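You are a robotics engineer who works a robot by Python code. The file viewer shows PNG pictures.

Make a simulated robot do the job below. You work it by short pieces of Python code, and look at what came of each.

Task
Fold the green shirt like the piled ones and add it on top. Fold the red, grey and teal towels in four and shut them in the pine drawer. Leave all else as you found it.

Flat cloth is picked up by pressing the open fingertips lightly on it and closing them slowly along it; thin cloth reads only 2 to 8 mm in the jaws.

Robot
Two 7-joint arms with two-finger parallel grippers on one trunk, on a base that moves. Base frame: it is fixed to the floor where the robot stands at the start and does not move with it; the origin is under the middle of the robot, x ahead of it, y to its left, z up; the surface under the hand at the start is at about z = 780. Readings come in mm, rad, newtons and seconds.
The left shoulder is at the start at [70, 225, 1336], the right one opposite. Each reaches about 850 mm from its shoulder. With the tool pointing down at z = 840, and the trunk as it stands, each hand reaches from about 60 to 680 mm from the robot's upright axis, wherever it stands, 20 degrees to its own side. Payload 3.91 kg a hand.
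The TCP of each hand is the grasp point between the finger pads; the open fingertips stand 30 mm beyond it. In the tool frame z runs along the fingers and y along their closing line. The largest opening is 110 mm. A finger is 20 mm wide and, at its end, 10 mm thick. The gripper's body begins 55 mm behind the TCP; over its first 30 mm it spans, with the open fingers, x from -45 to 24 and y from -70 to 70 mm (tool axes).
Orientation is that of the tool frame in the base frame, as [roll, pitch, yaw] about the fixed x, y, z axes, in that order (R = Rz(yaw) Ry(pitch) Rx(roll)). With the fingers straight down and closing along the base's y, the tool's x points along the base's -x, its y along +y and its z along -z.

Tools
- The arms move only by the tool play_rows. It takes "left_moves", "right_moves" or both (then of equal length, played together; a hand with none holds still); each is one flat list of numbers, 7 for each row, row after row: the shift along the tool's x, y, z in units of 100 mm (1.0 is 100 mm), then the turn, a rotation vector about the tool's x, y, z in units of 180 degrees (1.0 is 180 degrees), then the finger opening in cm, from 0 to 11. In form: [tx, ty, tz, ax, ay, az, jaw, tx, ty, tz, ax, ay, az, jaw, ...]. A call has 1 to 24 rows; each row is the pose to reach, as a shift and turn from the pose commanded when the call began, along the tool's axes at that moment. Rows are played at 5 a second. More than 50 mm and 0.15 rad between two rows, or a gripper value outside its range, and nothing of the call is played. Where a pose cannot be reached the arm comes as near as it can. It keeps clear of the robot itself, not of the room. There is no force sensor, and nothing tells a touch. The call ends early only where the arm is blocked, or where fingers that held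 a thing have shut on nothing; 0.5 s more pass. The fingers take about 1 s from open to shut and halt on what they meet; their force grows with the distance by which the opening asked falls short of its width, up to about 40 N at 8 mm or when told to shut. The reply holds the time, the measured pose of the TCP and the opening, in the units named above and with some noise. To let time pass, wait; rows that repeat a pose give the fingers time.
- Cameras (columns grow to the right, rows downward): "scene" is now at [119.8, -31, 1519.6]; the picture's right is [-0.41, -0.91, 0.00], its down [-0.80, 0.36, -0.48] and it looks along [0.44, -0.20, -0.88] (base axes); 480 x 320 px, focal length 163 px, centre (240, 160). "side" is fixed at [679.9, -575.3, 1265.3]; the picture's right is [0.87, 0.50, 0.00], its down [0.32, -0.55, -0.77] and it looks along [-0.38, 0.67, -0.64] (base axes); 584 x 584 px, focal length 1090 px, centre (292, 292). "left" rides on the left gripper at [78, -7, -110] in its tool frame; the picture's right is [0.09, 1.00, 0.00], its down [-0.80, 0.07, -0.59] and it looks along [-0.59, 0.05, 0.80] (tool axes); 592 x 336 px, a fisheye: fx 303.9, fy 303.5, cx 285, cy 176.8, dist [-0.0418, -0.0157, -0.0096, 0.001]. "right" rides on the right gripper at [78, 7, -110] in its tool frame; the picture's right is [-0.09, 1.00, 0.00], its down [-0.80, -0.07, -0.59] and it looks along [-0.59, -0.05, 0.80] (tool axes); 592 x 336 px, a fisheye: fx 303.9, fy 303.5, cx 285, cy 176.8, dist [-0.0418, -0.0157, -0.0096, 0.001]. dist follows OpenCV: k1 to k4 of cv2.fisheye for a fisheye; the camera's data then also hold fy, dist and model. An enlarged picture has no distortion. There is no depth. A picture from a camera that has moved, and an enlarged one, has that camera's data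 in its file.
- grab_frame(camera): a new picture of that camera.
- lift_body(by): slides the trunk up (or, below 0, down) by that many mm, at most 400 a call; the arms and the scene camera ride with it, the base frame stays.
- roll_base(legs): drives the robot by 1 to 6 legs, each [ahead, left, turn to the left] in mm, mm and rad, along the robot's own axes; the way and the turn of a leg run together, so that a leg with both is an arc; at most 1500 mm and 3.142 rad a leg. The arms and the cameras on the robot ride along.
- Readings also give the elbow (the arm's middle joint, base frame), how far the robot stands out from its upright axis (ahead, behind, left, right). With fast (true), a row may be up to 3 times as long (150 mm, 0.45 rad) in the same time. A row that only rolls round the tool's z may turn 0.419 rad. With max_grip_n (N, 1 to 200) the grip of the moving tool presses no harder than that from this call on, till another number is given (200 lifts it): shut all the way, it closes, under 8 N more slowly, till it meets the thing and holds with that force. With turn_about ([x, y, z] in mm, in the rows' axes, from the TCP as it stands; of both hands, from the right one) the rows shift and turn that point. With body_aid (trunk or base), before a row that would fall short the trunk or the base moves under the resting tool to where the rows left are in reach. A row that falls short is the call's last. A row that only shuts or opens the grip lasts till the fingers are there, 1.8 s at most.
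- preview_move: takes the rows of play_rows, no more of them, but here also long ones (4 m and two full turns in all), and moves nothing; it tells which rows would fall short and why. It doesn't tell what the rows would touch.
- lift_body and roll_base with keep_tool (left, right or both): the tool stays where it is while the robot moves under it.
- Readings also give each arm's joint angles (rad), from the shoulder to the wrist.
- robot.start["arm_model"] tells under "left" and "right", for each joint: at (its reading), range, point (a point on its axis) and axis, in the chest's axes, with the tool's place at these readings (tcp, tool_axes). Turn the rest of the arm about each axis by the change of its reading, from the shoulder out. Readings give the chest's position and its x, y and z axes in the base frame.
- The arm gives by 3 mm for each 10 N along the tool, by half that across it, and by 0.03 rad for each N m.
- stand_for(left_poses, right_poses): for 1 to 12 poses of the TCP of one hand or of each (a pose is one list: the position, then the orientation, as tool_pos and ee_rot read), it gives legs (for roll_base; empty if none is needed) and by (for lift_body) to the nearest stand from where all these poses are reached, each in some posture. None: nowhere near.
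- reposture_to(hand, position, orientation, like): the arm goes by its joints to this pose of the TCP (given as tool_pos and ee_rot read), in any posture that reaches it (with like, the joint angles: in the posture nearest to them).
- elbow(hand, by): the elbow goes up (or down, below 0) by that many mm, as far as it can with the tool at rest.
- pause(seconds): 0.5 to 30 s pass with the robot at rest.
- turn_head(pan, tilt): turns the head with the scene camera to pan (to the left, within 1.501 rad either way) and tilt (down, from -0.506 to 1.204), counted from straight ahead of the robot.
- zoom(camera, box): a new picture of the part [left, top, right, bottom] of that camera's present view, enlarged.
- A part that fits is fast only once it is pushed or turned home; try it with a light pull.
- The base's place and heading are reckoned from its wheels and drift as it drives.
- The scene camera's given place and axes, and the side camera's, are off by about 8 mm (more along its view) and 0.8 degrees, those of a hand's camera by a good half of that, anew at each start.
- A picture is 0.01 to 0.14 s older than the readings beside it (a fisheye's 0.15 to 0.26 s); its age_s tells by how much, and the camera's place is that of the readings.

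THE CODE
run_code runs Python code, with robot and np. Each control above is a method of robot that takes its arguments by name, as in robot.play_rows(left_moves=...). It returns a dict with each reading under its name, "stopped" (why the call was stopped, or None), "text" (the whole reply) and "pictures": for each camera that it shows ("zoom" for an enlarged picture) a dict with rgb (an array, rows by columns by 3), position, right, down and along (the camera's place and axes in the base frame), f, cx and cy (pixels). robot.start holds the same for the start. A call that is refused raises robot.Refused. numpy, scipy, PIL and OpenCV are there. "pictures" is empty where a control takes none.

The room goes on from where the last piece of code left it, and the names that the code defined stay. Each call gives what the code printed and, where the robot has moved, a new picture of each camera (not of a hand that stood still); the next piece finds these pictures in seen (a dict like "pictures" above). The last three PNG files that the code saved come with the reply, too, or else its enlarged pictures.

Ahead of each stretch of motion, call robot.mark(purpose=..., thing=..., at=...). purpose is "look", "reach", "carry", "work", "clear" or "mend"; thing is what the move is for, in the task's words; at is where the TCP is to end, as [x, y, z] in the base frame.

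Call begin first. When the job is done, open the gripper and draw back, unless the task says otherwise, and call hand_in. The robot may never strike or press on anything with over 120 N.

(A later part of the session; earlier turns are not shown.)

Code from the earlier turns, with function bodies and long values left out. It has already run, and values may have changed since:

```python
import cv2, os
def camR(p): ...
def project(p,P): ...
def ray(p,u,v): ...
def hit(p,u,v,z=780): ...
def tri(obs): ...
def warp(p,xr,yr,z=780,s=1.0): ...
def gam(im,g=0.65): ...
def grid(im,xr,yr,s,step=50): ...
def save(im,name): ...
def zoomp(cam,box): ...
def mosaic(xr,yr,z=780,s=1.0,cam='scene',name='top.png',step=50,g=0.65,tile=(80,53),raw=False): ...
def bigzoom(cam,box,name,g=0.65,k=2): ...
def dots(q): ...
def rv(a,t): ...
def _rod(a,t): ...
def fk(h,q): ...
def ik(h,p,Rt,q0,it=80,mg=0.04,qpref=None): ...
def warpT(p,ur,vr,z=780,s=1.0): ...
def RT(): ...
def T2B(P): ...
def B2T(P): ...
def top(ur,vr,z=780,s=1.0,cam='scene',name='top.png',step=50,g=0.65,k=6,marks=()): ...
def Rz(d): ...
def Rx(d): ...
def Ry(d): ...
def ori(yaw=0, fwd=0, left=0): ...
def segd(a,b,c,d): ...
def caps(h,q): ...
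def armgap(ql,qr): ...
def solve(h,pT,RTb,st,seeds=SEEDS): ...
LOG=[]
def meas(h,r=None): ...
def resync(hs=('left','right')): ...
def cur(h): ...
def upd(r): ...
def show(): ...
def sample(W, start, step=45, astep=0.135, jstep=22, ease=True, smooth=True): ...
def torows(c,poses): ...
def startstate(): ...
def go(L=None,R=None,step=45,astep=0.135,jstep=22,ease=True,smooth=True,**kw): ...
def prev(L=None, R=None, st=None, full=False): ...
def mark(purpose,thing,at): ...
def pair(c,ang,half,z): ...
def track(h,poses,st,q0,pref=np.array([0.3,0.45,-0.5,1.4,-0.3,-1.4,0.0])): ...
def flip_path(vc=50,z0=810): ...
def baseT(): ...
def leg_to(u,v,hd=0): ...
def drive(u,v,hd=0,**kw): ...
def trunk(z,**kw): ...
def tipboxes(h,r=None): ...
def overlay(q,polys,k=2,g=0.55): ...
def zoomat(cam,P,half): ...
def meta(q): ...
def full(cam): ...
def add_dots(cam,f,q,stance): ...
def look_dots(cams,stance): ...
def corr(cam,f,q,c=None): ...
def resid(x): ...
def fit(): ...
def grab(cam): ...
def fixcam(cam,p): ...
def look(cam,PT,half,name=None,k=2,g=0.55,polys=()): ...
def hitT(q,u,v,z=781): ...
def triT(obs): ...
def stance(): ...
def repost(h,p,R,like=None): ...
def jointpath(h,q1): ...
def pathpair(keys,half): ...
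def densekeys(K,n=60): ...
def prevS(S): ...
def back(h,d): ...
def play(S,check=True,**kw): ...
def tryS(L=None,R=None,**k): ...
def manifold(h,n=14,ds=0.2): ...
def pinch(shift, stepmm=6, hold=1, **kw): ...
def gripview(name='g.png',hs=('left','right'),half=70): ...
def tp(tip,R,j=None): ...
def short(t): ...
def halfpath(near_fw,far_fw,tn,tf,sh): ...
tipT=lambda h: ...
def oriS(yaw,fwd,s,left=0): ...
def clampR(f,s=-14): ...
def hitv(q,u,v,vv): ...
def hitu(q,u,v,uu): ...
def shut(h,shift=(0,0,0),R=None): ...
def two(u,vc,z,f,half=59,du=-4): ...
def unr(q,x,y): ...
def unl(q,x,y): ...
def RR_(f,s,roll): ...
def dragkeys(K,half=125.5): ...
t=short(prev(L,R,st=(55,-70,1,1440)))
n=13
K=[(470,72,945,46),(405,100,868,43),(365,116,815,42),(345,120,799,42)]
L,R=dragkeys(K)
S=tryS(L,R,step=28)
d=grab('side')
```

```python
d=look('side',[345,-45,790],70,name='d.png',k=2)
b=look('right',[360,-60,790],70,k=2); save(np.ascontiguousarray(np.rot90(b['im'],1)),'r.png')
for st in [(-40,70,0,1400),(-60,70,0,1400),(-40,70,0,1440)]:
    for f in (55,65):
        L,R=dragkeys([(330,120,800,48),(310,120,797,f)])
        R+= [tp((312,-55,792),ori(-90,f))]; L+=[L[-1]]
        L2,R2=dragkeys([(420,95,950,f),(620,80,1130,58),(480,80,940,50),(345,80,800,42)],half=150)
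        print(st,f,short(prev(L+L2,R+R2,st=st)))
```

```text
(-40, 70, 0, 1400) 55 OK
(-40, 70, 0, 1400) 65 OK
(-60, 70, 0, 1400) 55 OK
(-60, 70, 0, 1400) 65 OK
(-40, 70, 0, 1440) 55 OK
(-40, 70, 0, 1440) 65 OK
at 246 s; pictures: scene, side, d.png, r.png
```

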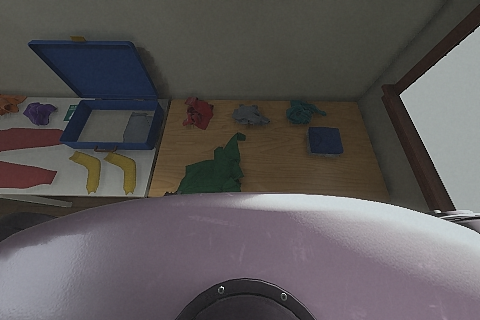

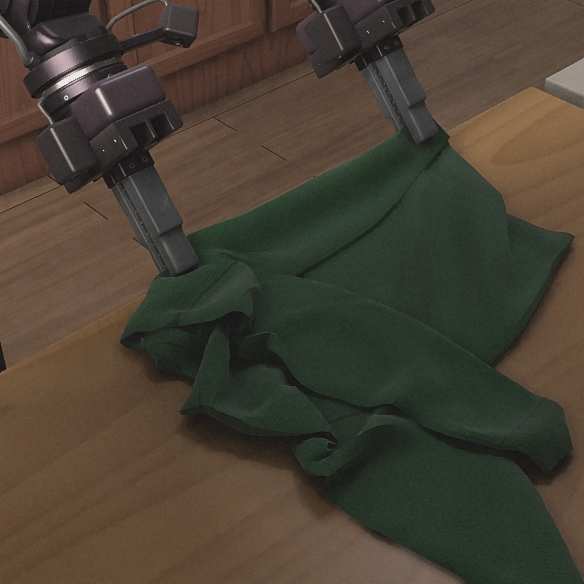

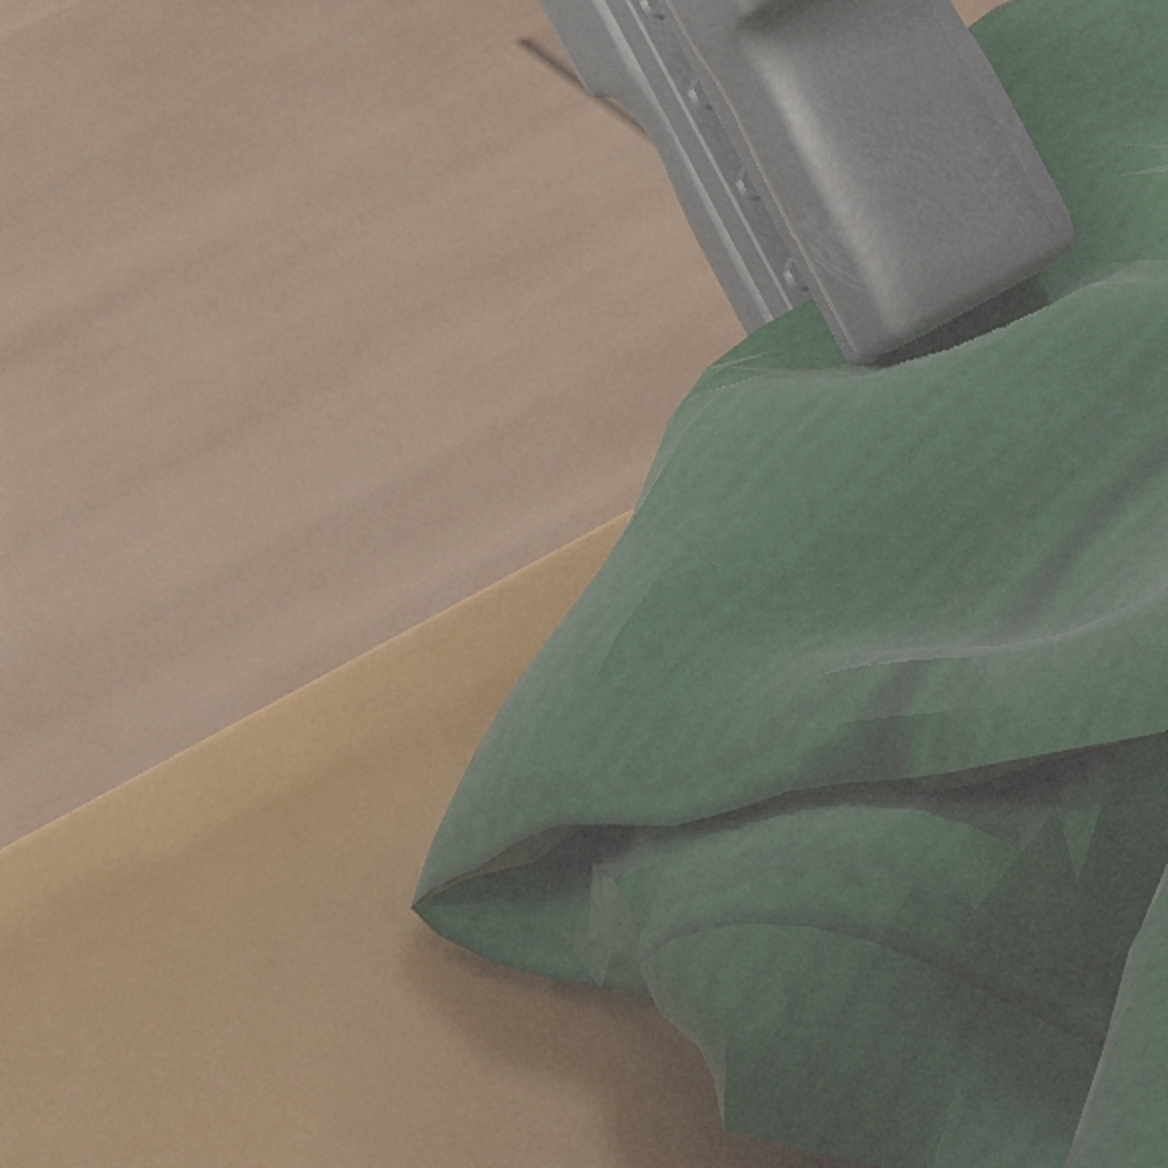

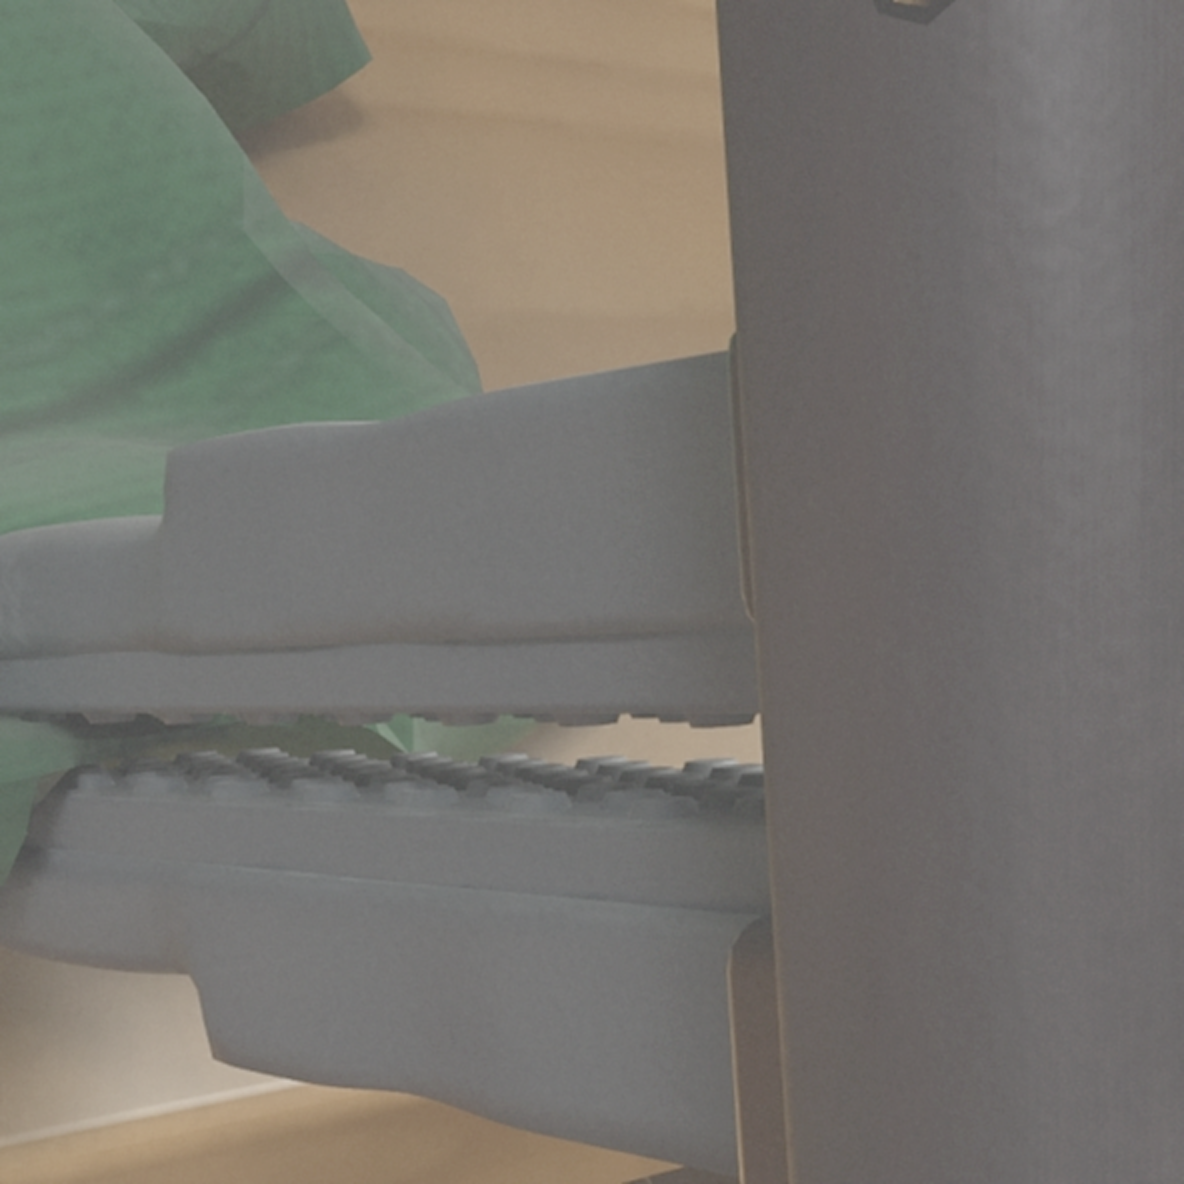

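```python
print(hitT(d,413,907,784))
mark('mend','green shirt',(265,-5,808))
drive(-70,80,0,keep_tool='both'); show()
tl,tr=tipT('left'),tipT('right'); print(tl,tr)
L,R=dragkeys([(318,120,798,55),(290,120,796,70)],half=124.5)
S=tryS(L,R,step=18)
play(S); show()
d=look('side',[310,-45,790],70,name='d.png',k=2)
c=look('scene',[340,-20,790],40,name='s.png',k=3)
```

```text
[360.97 -74.59 784.  ]
left T [326.  246.6 821.5] d [0. 0. 0.] jaw 4.3 q [-0.567, -0.14, 0.169, 1.564, -0.14, -0.257, -1.724]
right T [325.4  -2.7 821.4] d [0. 0. 0.] jaw 3.1 q [-0.218, 0.086, -0.953, 1.279, 0.775, -0.419, 1.922]
t 249.2 base [-10.   9.] 0.4 chest z 1440.2 out [370.0, 260.0, 340.0, 310.0]
[346.2  246.54 799.28] [345.51  -2.71 799.14]
5 right hand would fall short: row 5 (row 5: the arm would meet the robot's body; short by 5.0 mm and 0.035 rad; the last pose is in reach with the trunk moved by -50.0 mm; with body_aid the robot looks for a place from which the rows are in reach)
right hand would fall short: row 5 (row 5: the arm would meet the robot's body; short by 5.0 mm and 0.035 rad; the last pose is in reach with the trunk moved by -50.0 mm; with body_aid the robot looks for a place from which the rows are in reach)
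Traceback (most recent call last):
  File "code111", line 7, in <module>
    play(S); show()
    ~~~~^^^
  File "code36", line 6, in play
    if 'every row is in reach' not in t: print(t); raise RuntimeError('preview failed, nothing moved')
                                                   ^^^^^^^^^^^^^^^^^^^^^^^^^^^^^^^^^^^^^^^^^^^^^^^^^^^
RuntimeError: preview failed, nothing moved
at 249 s; pictures: scene, left, side
```

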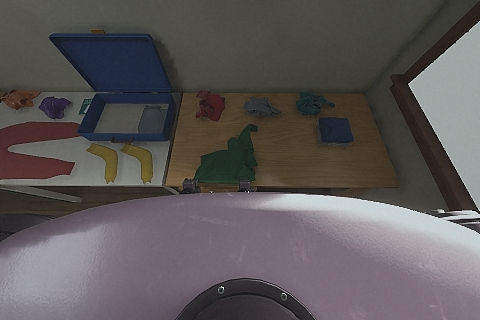

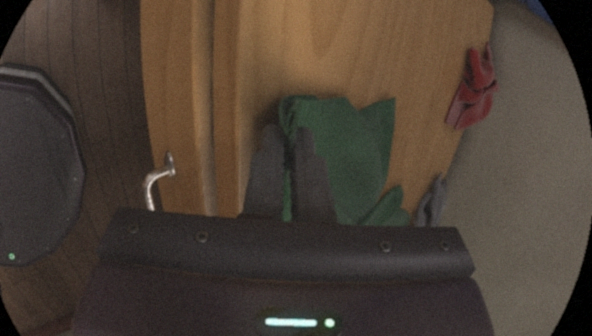

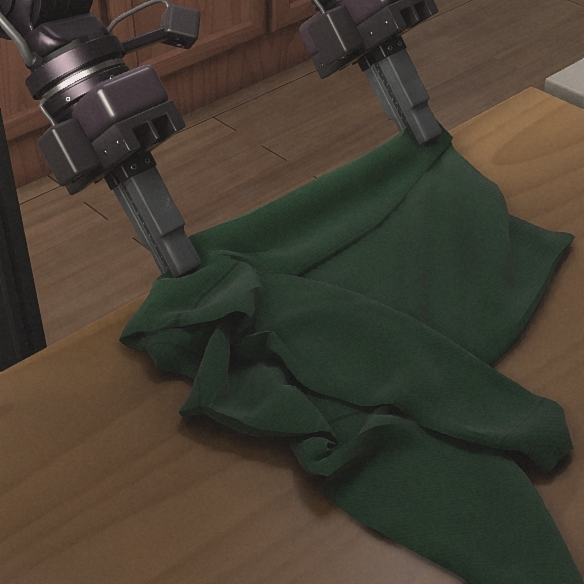

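```python
print(LOG[-1][:900])
```

```text
time: 249.2
left_tool_pos: [383.9, 140.5, 821.5]
left_ee_rot: [2.405, 0.0, 1.271]
left_gripper_width: 4.3
left_joint angles: [-0.567, -0.14, 0.169, 1.564, -0.14, -0.257, -1.724]
left_elbow: [-25.0, 214.0, 1179.0]
right_tool_pos: [310.4, -97.7, 821.4]
right_ee_rot: [2.407, 0.005, 1.278]
right_gripper_width: 3.1
right_joint angles: [-0.218, 0.086, -0.953, 1.279, 0.775, -0.419, 1.922]
right_elbow: [-59.0, -215.0, 1145.0]
trunk travel left (down, up): [-935.0, 5.0]
robot x, y, heading: [-7.3, 11.7, -0.29]
stands out: [370.0, 260.0, 340.0, 310.0]
chest position: [-5.9, 14.6, 1440.2]
chest axes: [[0.9586, -0.2848, -0.001], [0.2848, 0.9586, -0.0005], [0.0011, 0.0002, 1.0]]
head pan, tilt: [0.0, 1.152]
cut short: leg 1
at 249 s; pictures: none, as the robot has not moved
```

```python
mark('mend','green shirt',(263,-3,821))
drive(-74,9,0.4); show(); print(tipT('left'),tipT('right'))
d=look('side',[305,-45,790],70,name='d.png',k=2)
c=look('scene',[340,-20,790],40,name='s.png',k=3)
```

```text
left T [261.3 246.8 822.2] d [0. 0. 0.] jaw 4.3 q [-0.574, -0.105, 0.133, 1.564, -0.112, -0.253, -1.686]
right T [260.8  -2.3 822.2] d [0. 0. 0.] jaw 3.1 q [-0.218, 0.086, -0.955, 1.278, 0.775, -0.417, 1.923]
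t 251.5 base [-73.  13.] 0.5 chest z 1440.4 out [370.0, 260.0, 340.0, 310.0]
[281.46 246.71 800.02] [280.91  -2.27 799.98]
at 252 s; pictures: scene, right, left, side, d.png, s.png
```

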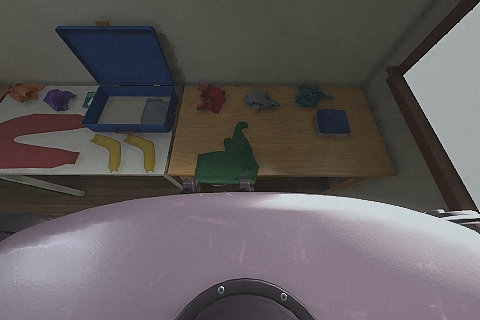

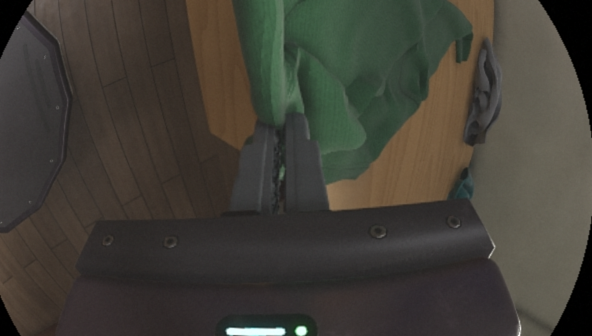

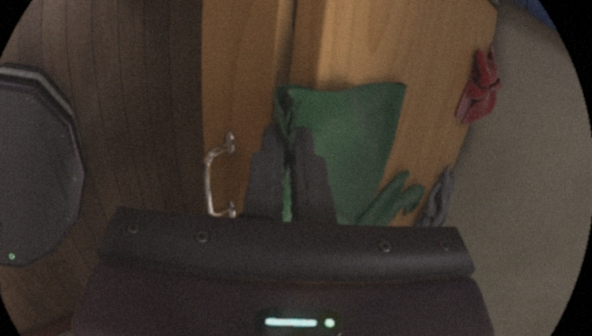

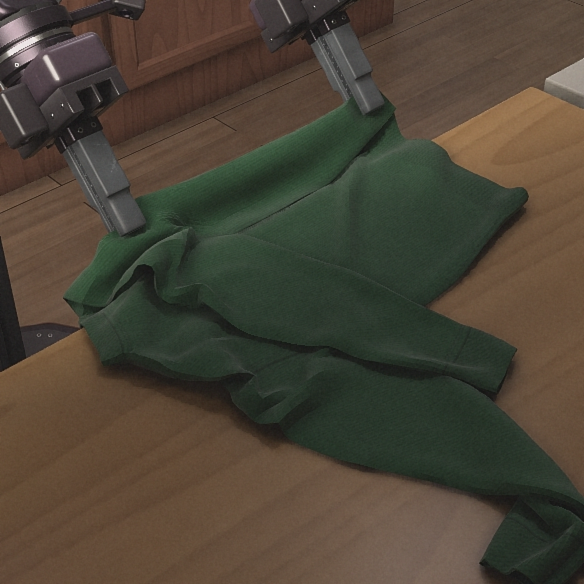

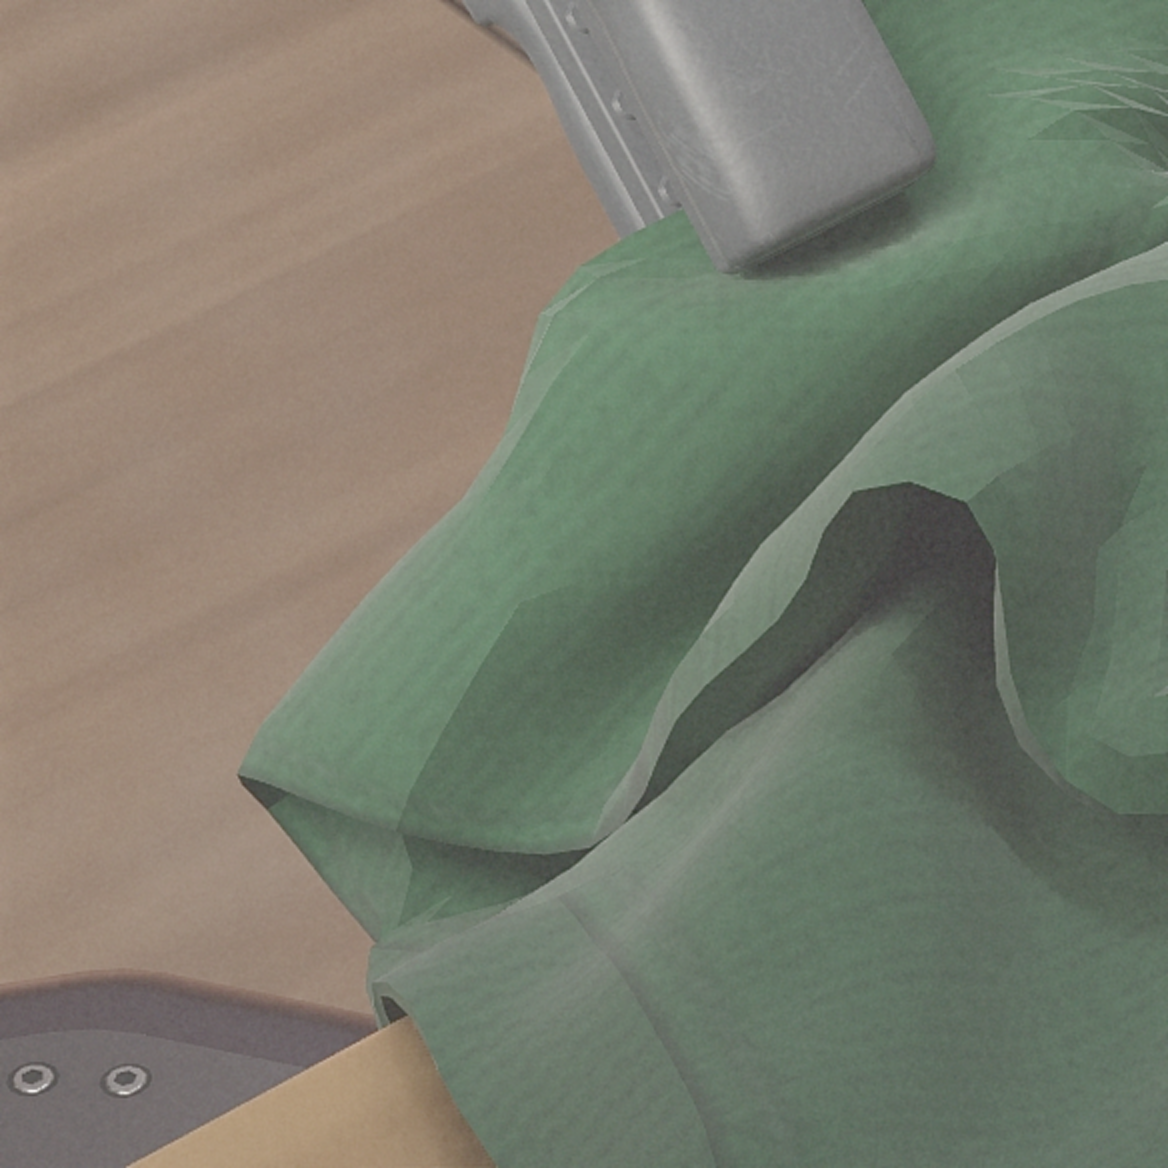

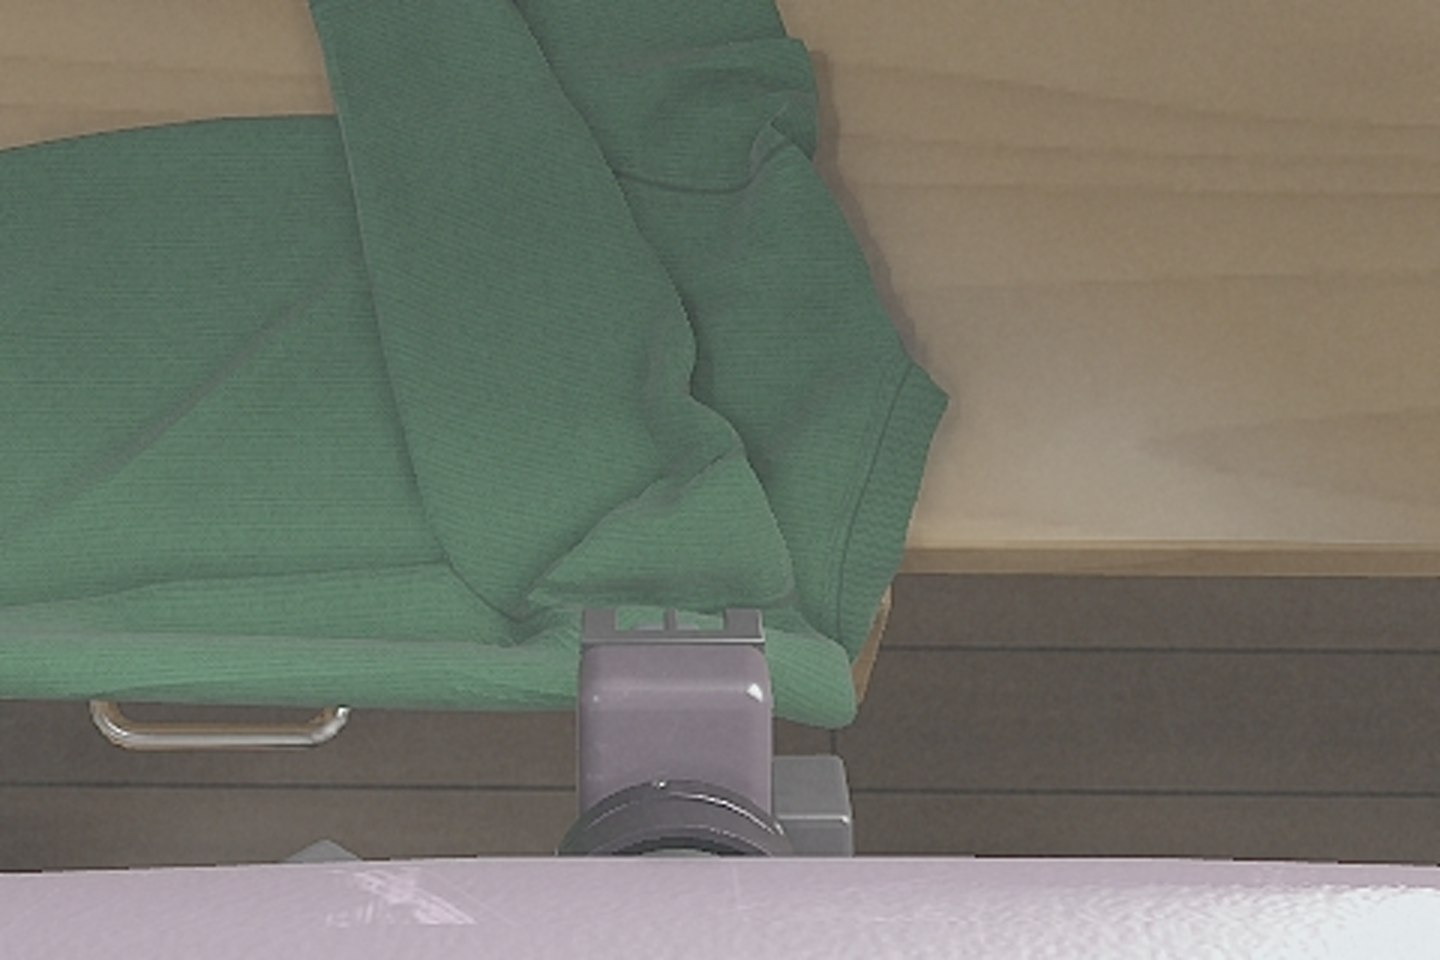

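```python
print(triT([(c,850,722),(d,240,775)]))
top((240,760),(-200,330),z=783,s=2.2,name='top.png')
d=look('side',[400,60,785],250,name='d.png',k=2)
```

```text
(array([273.3, -61.1, 759.5]), array([1.2, 1.2]))
at 252 s; pictures: top.png, d.png
```

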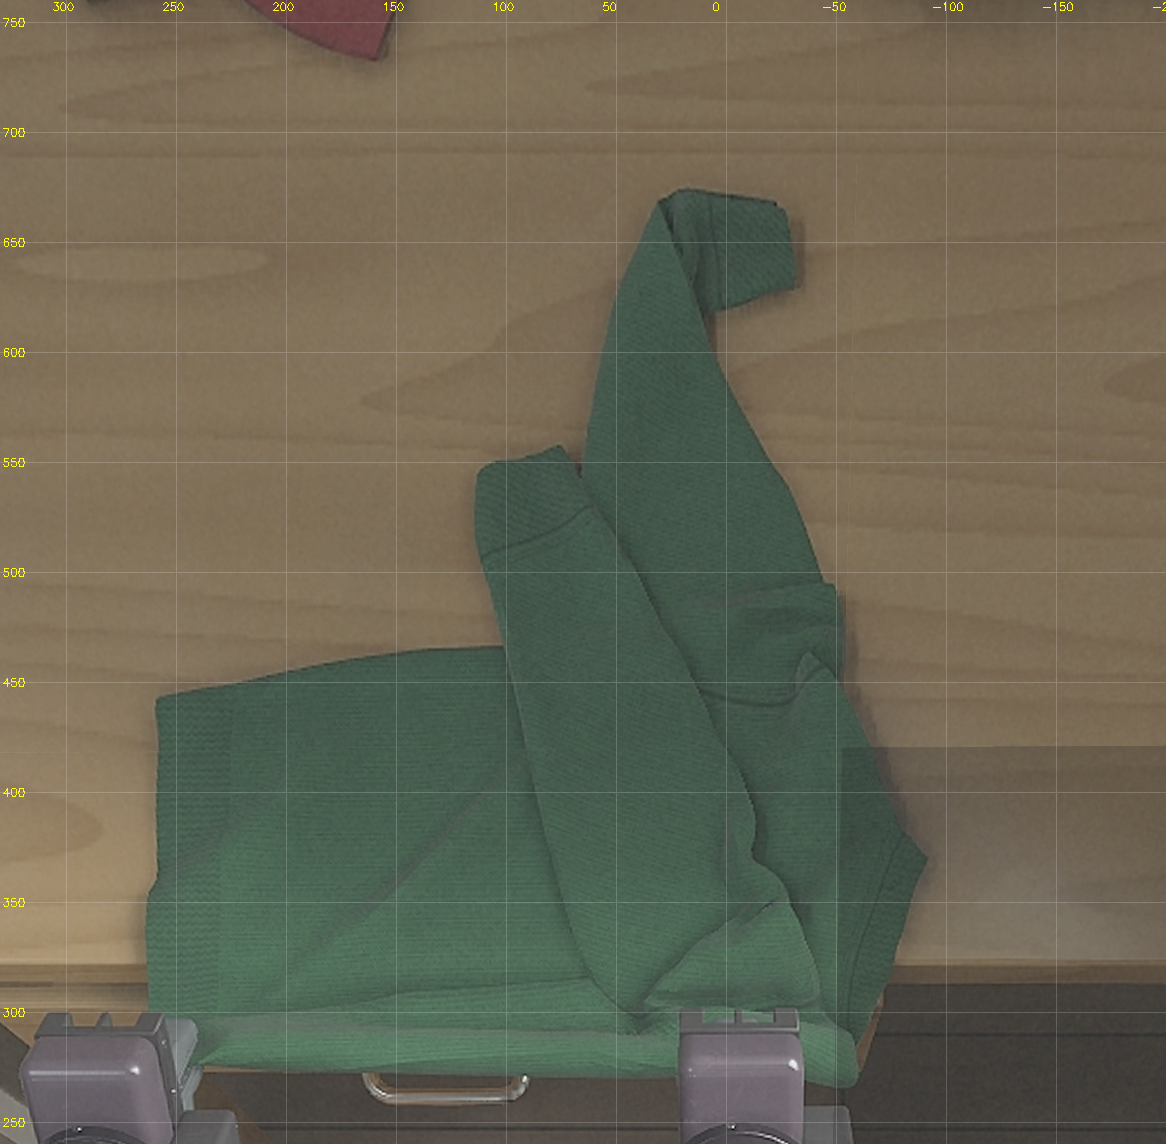

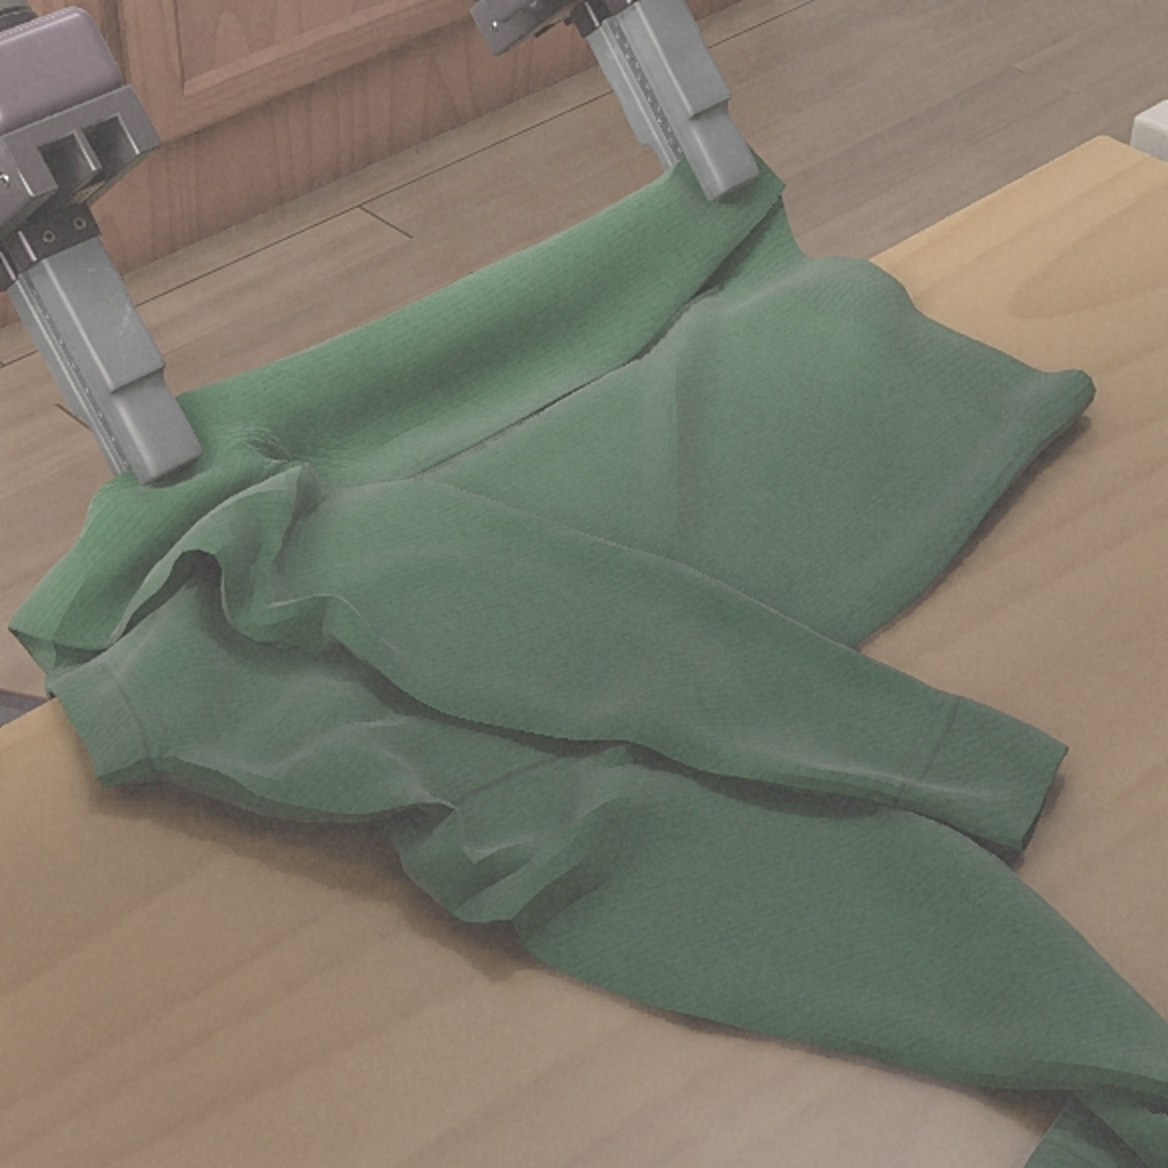

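```python
K=[(292,122,880,46),(385,95,1055,54),(520,25,1230,58),(595,-12,1282,58)]
L,R=dragkeys(K,half=125)
S=tryS(L,R,step=42)
K2=[(772,-102,1245,58),(745,-58,1195,56),(680,15,1085,52),(585,80,950,46),(495,112,850,42),(440,120,806,42)]
L2,R2=dragkeys(K2,half=125)
print(short(prev(L2,R2,st=(107,-85,0,1440))))
print(short(prev(L2,R2,st=(110,-40,0,1440))))
```

```text
16 every row is in reach
OK
OK
at 252 s; pictures: scene, side
```

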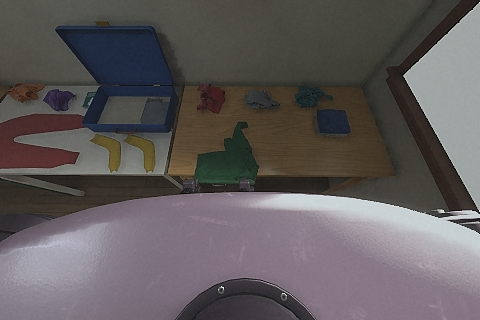

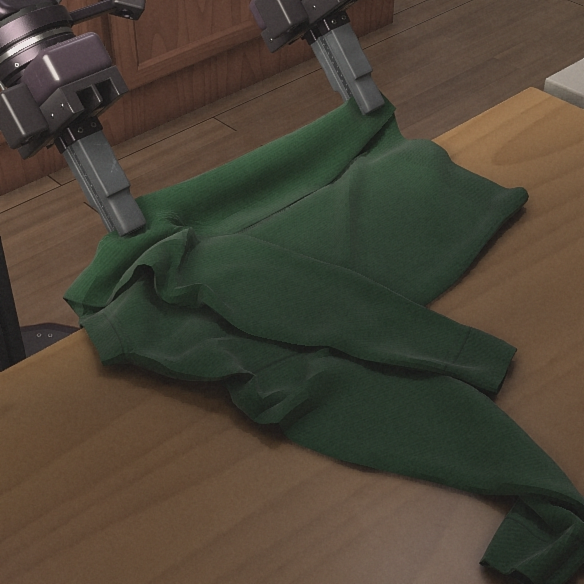

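```python
K=[(292,120,880,46),(385,65,1055,54),(520,-50,1230,58),(595,-110,1282,58)]
L,R=dragkeys(K,half=125)
S=tryS(L,R,step=42)
t=short(prev(L2,R2,st=(107,13,0.5,1440))); print(t)
if t=='OK':
    mark('mend','green shirt',(750,15,1298))
    play(S); drive(107,13,0.5); show(); print(tipT('left'),tipT('right'))
    S=tryS(L2,R2,step=32)
    c=look('scene',[750,-100,1050],80,name='s.png',k=3)
```

```text
17 every row is in reach
OK
left T [ 752.8   15.  1295. ] d [0. 0. 0.] jaw 4.3 q [0.658, -0.19, -0.714, 1.571, 1.161, -1.173, -2.065]
right T [ 753.3 -234.8 1296. ] d [0. 0. 0.] jaw 3.1 q [0.396, -0.108, 0.098, 1.936, 0.141, -1.304, 1.295]
t 259.2 base [107.  11.] 0.3 chest z 1440.1 out [680.0, 260.0, 290.0, 300.0]
[ 778.24   14.91 1279.06] [ 778.72 -234.83 1280.11]
21 every row is in reach
at 260 s; pictures: scene, right, left, side, s.png
```

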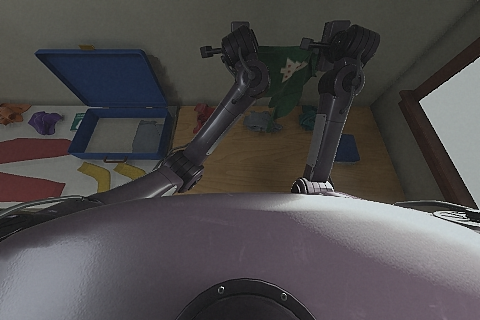

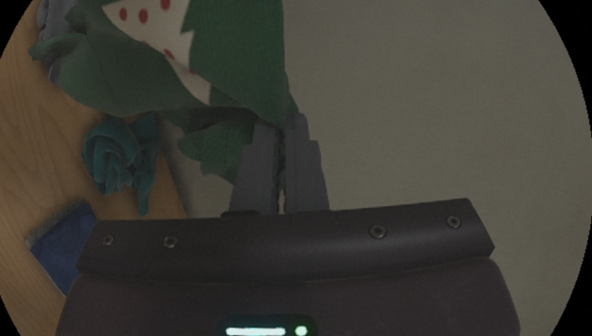

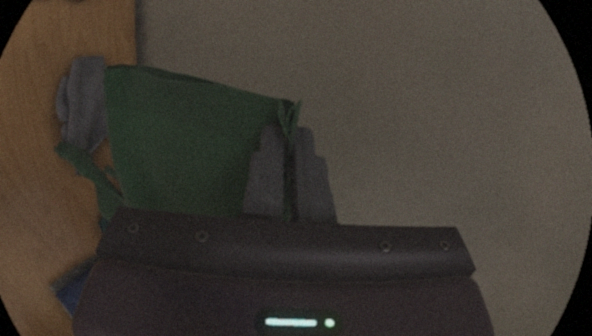

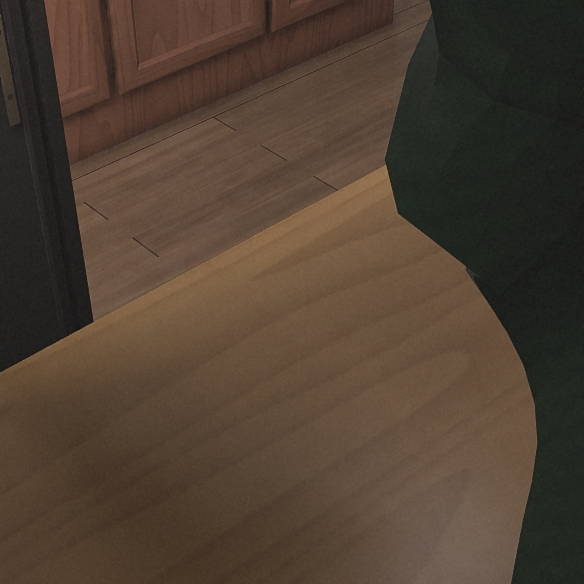

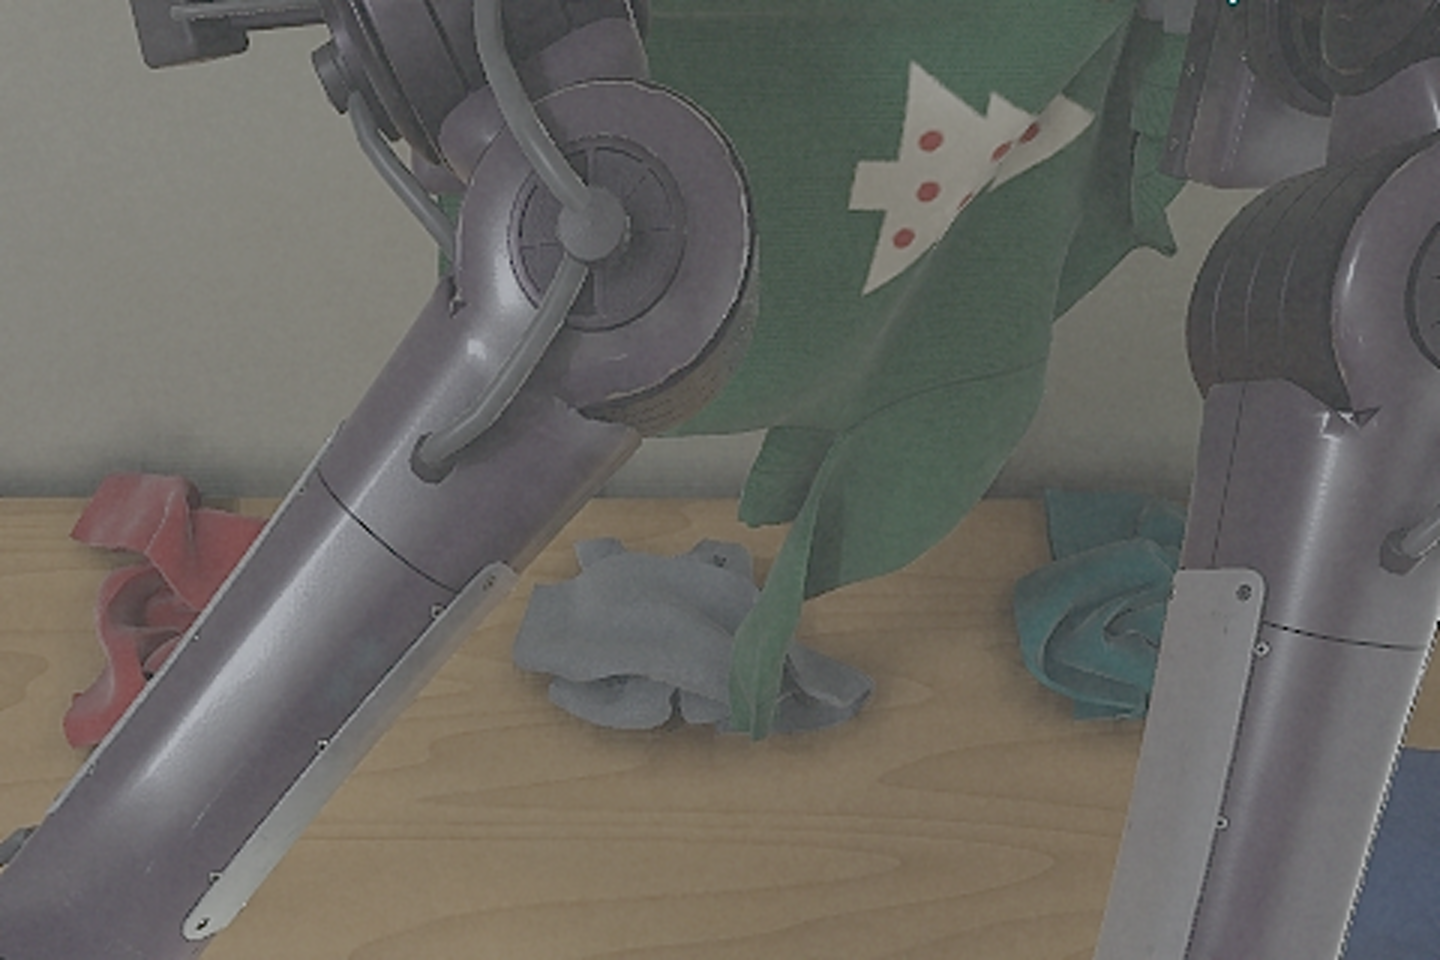

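```python
K2=[(762,-98,1250,58),(738,-55,1198,56),(675,15,1088,52),(582,78,952,46),(495,108,852,42),(440,114,804,42)]
L2,R2=dragkeys(K2,half=125)
mark('mend','green shirt',(322,239,826))
S=tryS(L2,R2,step=32); play(S)
drive(8,16,0.3); show(); print(tipT('left'),tipT('right'))
top((280,800),(-200,330),z=783,s=2.2,name='top.png')
d=look('side',[440,60,785],270,name='d.png',k=2)
```

```text
21 every row is in reach
left T [317.3 244.1 827.3] d [0. 0. 0.] jaw 4.3 q [-0.654, 0.093, -0.086, 1.62, 0.059, -0.229, -1.484]
right T [317.8  -5.2 827.1] d [0. 0. 0.] jaw 3.1 q [-0.429, -0.023, -0.698, 1.379, 0.672, -0.262, 1.677]
t 267.8 base [ 6. 17.] 0.6 chest z 1440.1 out [340.0, 260.0, 330.0, 290.0]
[337.39 244.04 805.04] [337.85  -5.22 804.78]
at 268 s; pictures: scene, right, left, side, top.png, d.png
```

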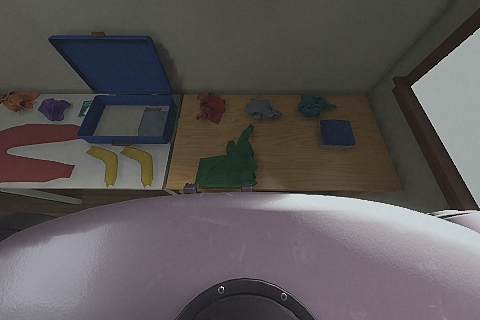

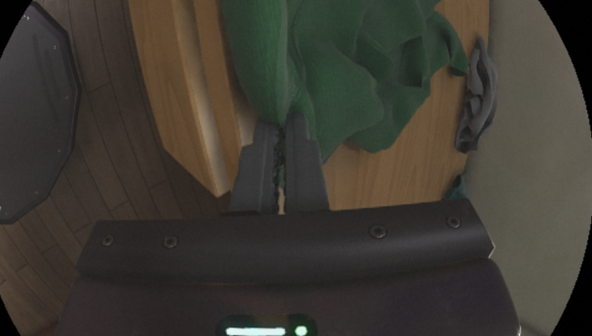

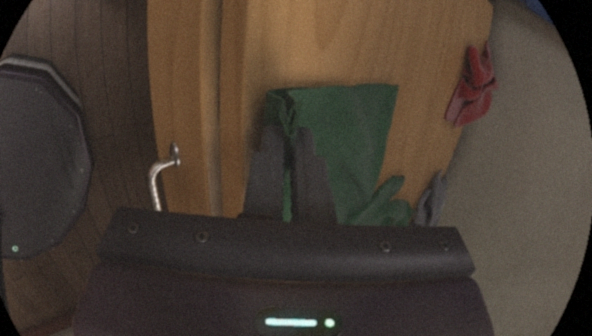

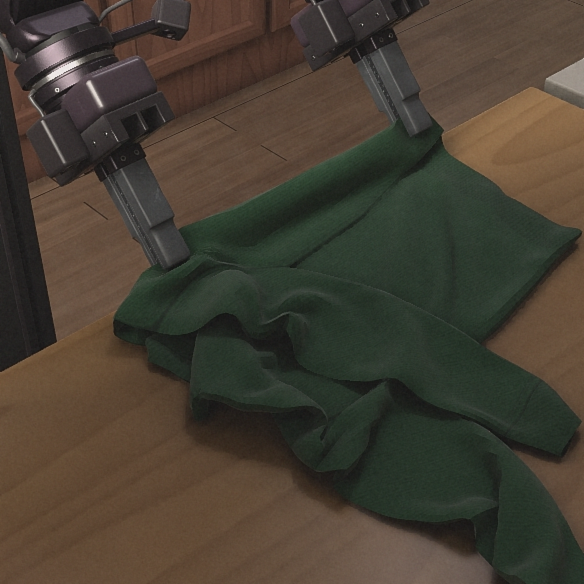

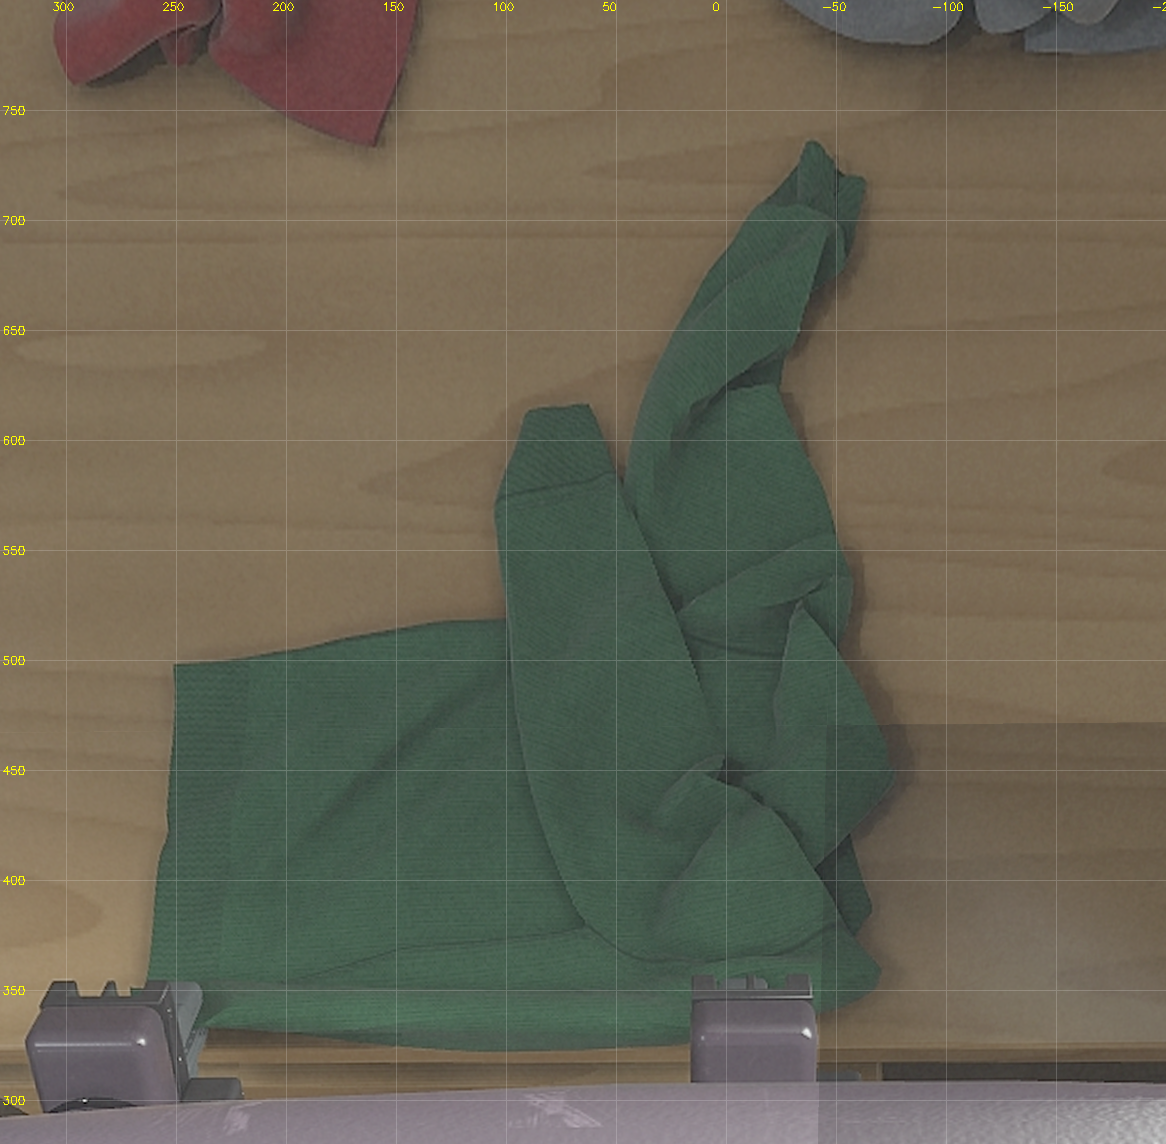

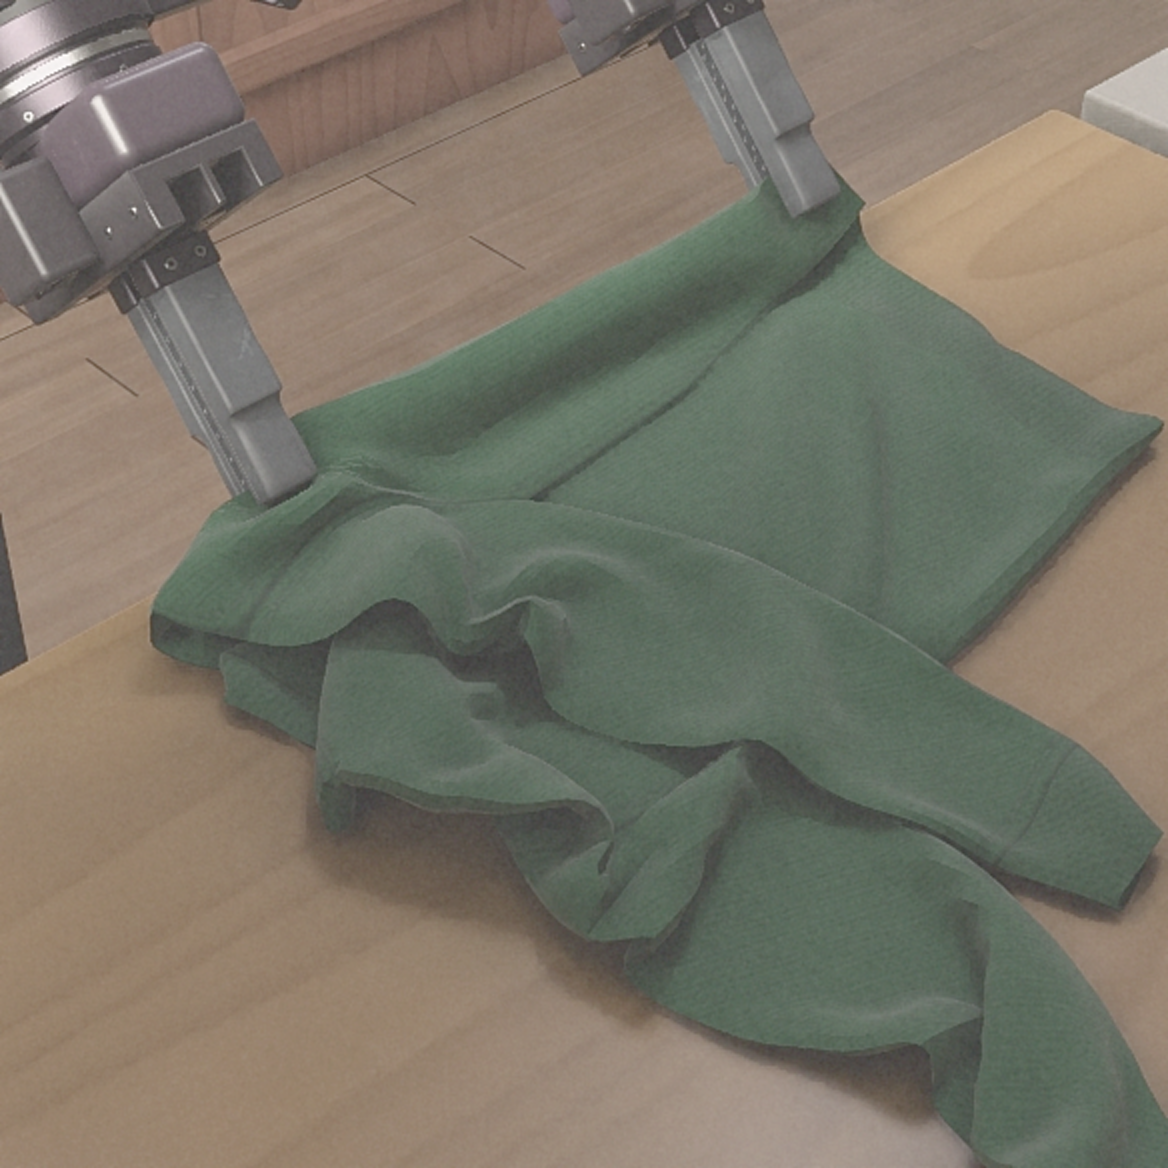

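```python
mark('clear','green shirt',(520,-45,900))
Rf=ori(-90,42)
tl=tipT('left')
L=[tp((335,244,793),Rf),tp((335,244,793),Rf),tp((335,244,793),Rf),tp((335,244,793),Rf),tp((335,244,793),Rf)]
R=[tp((335,-5,794),Rf,0),tp((331,-5,799),Rf,22),tp((312,-5,826),Rf,26),tp((380,-20,880),ori(-90,28),36),((515,-50,905),ori(-90,8),44)]
S=tryS(L,R,step=40,jstep=12); play(S); show()
b=look('right',[500,-40,795],120,k=2); save(np.ascontiguousarray(np.rot90(b['im'],1)),'r.png')
d=look('side',[490,-30,790],150,name='d.png',k=2)
top((300,760),(-200,300),z=785,s=2.4,cam='right',name='top.png',k=3)
```

```text
11 every row is in reach
left T [315.9 243.7 815.3] d [ 1.  -0.3  0. ] jaw 4.3 q [-0.639, 0.091, -0.089, 1.573, 0.063, -0.195, -1.482]
right T [515.5 -50.6 904.8] d [ 0.5 -0.6 -0.2] jaw 44.5 q [0.194, -0.134, -0.365, 1.236, 0.436, -1.307, 1.529]
t 271.8 base [ 6. 17.] 0.6 chest z 1440.1 out [560.0, 260.0, 330.0, 290.0]
at 272 s; pictures: scene, right, left, side, r.png, d.png, top.png
```

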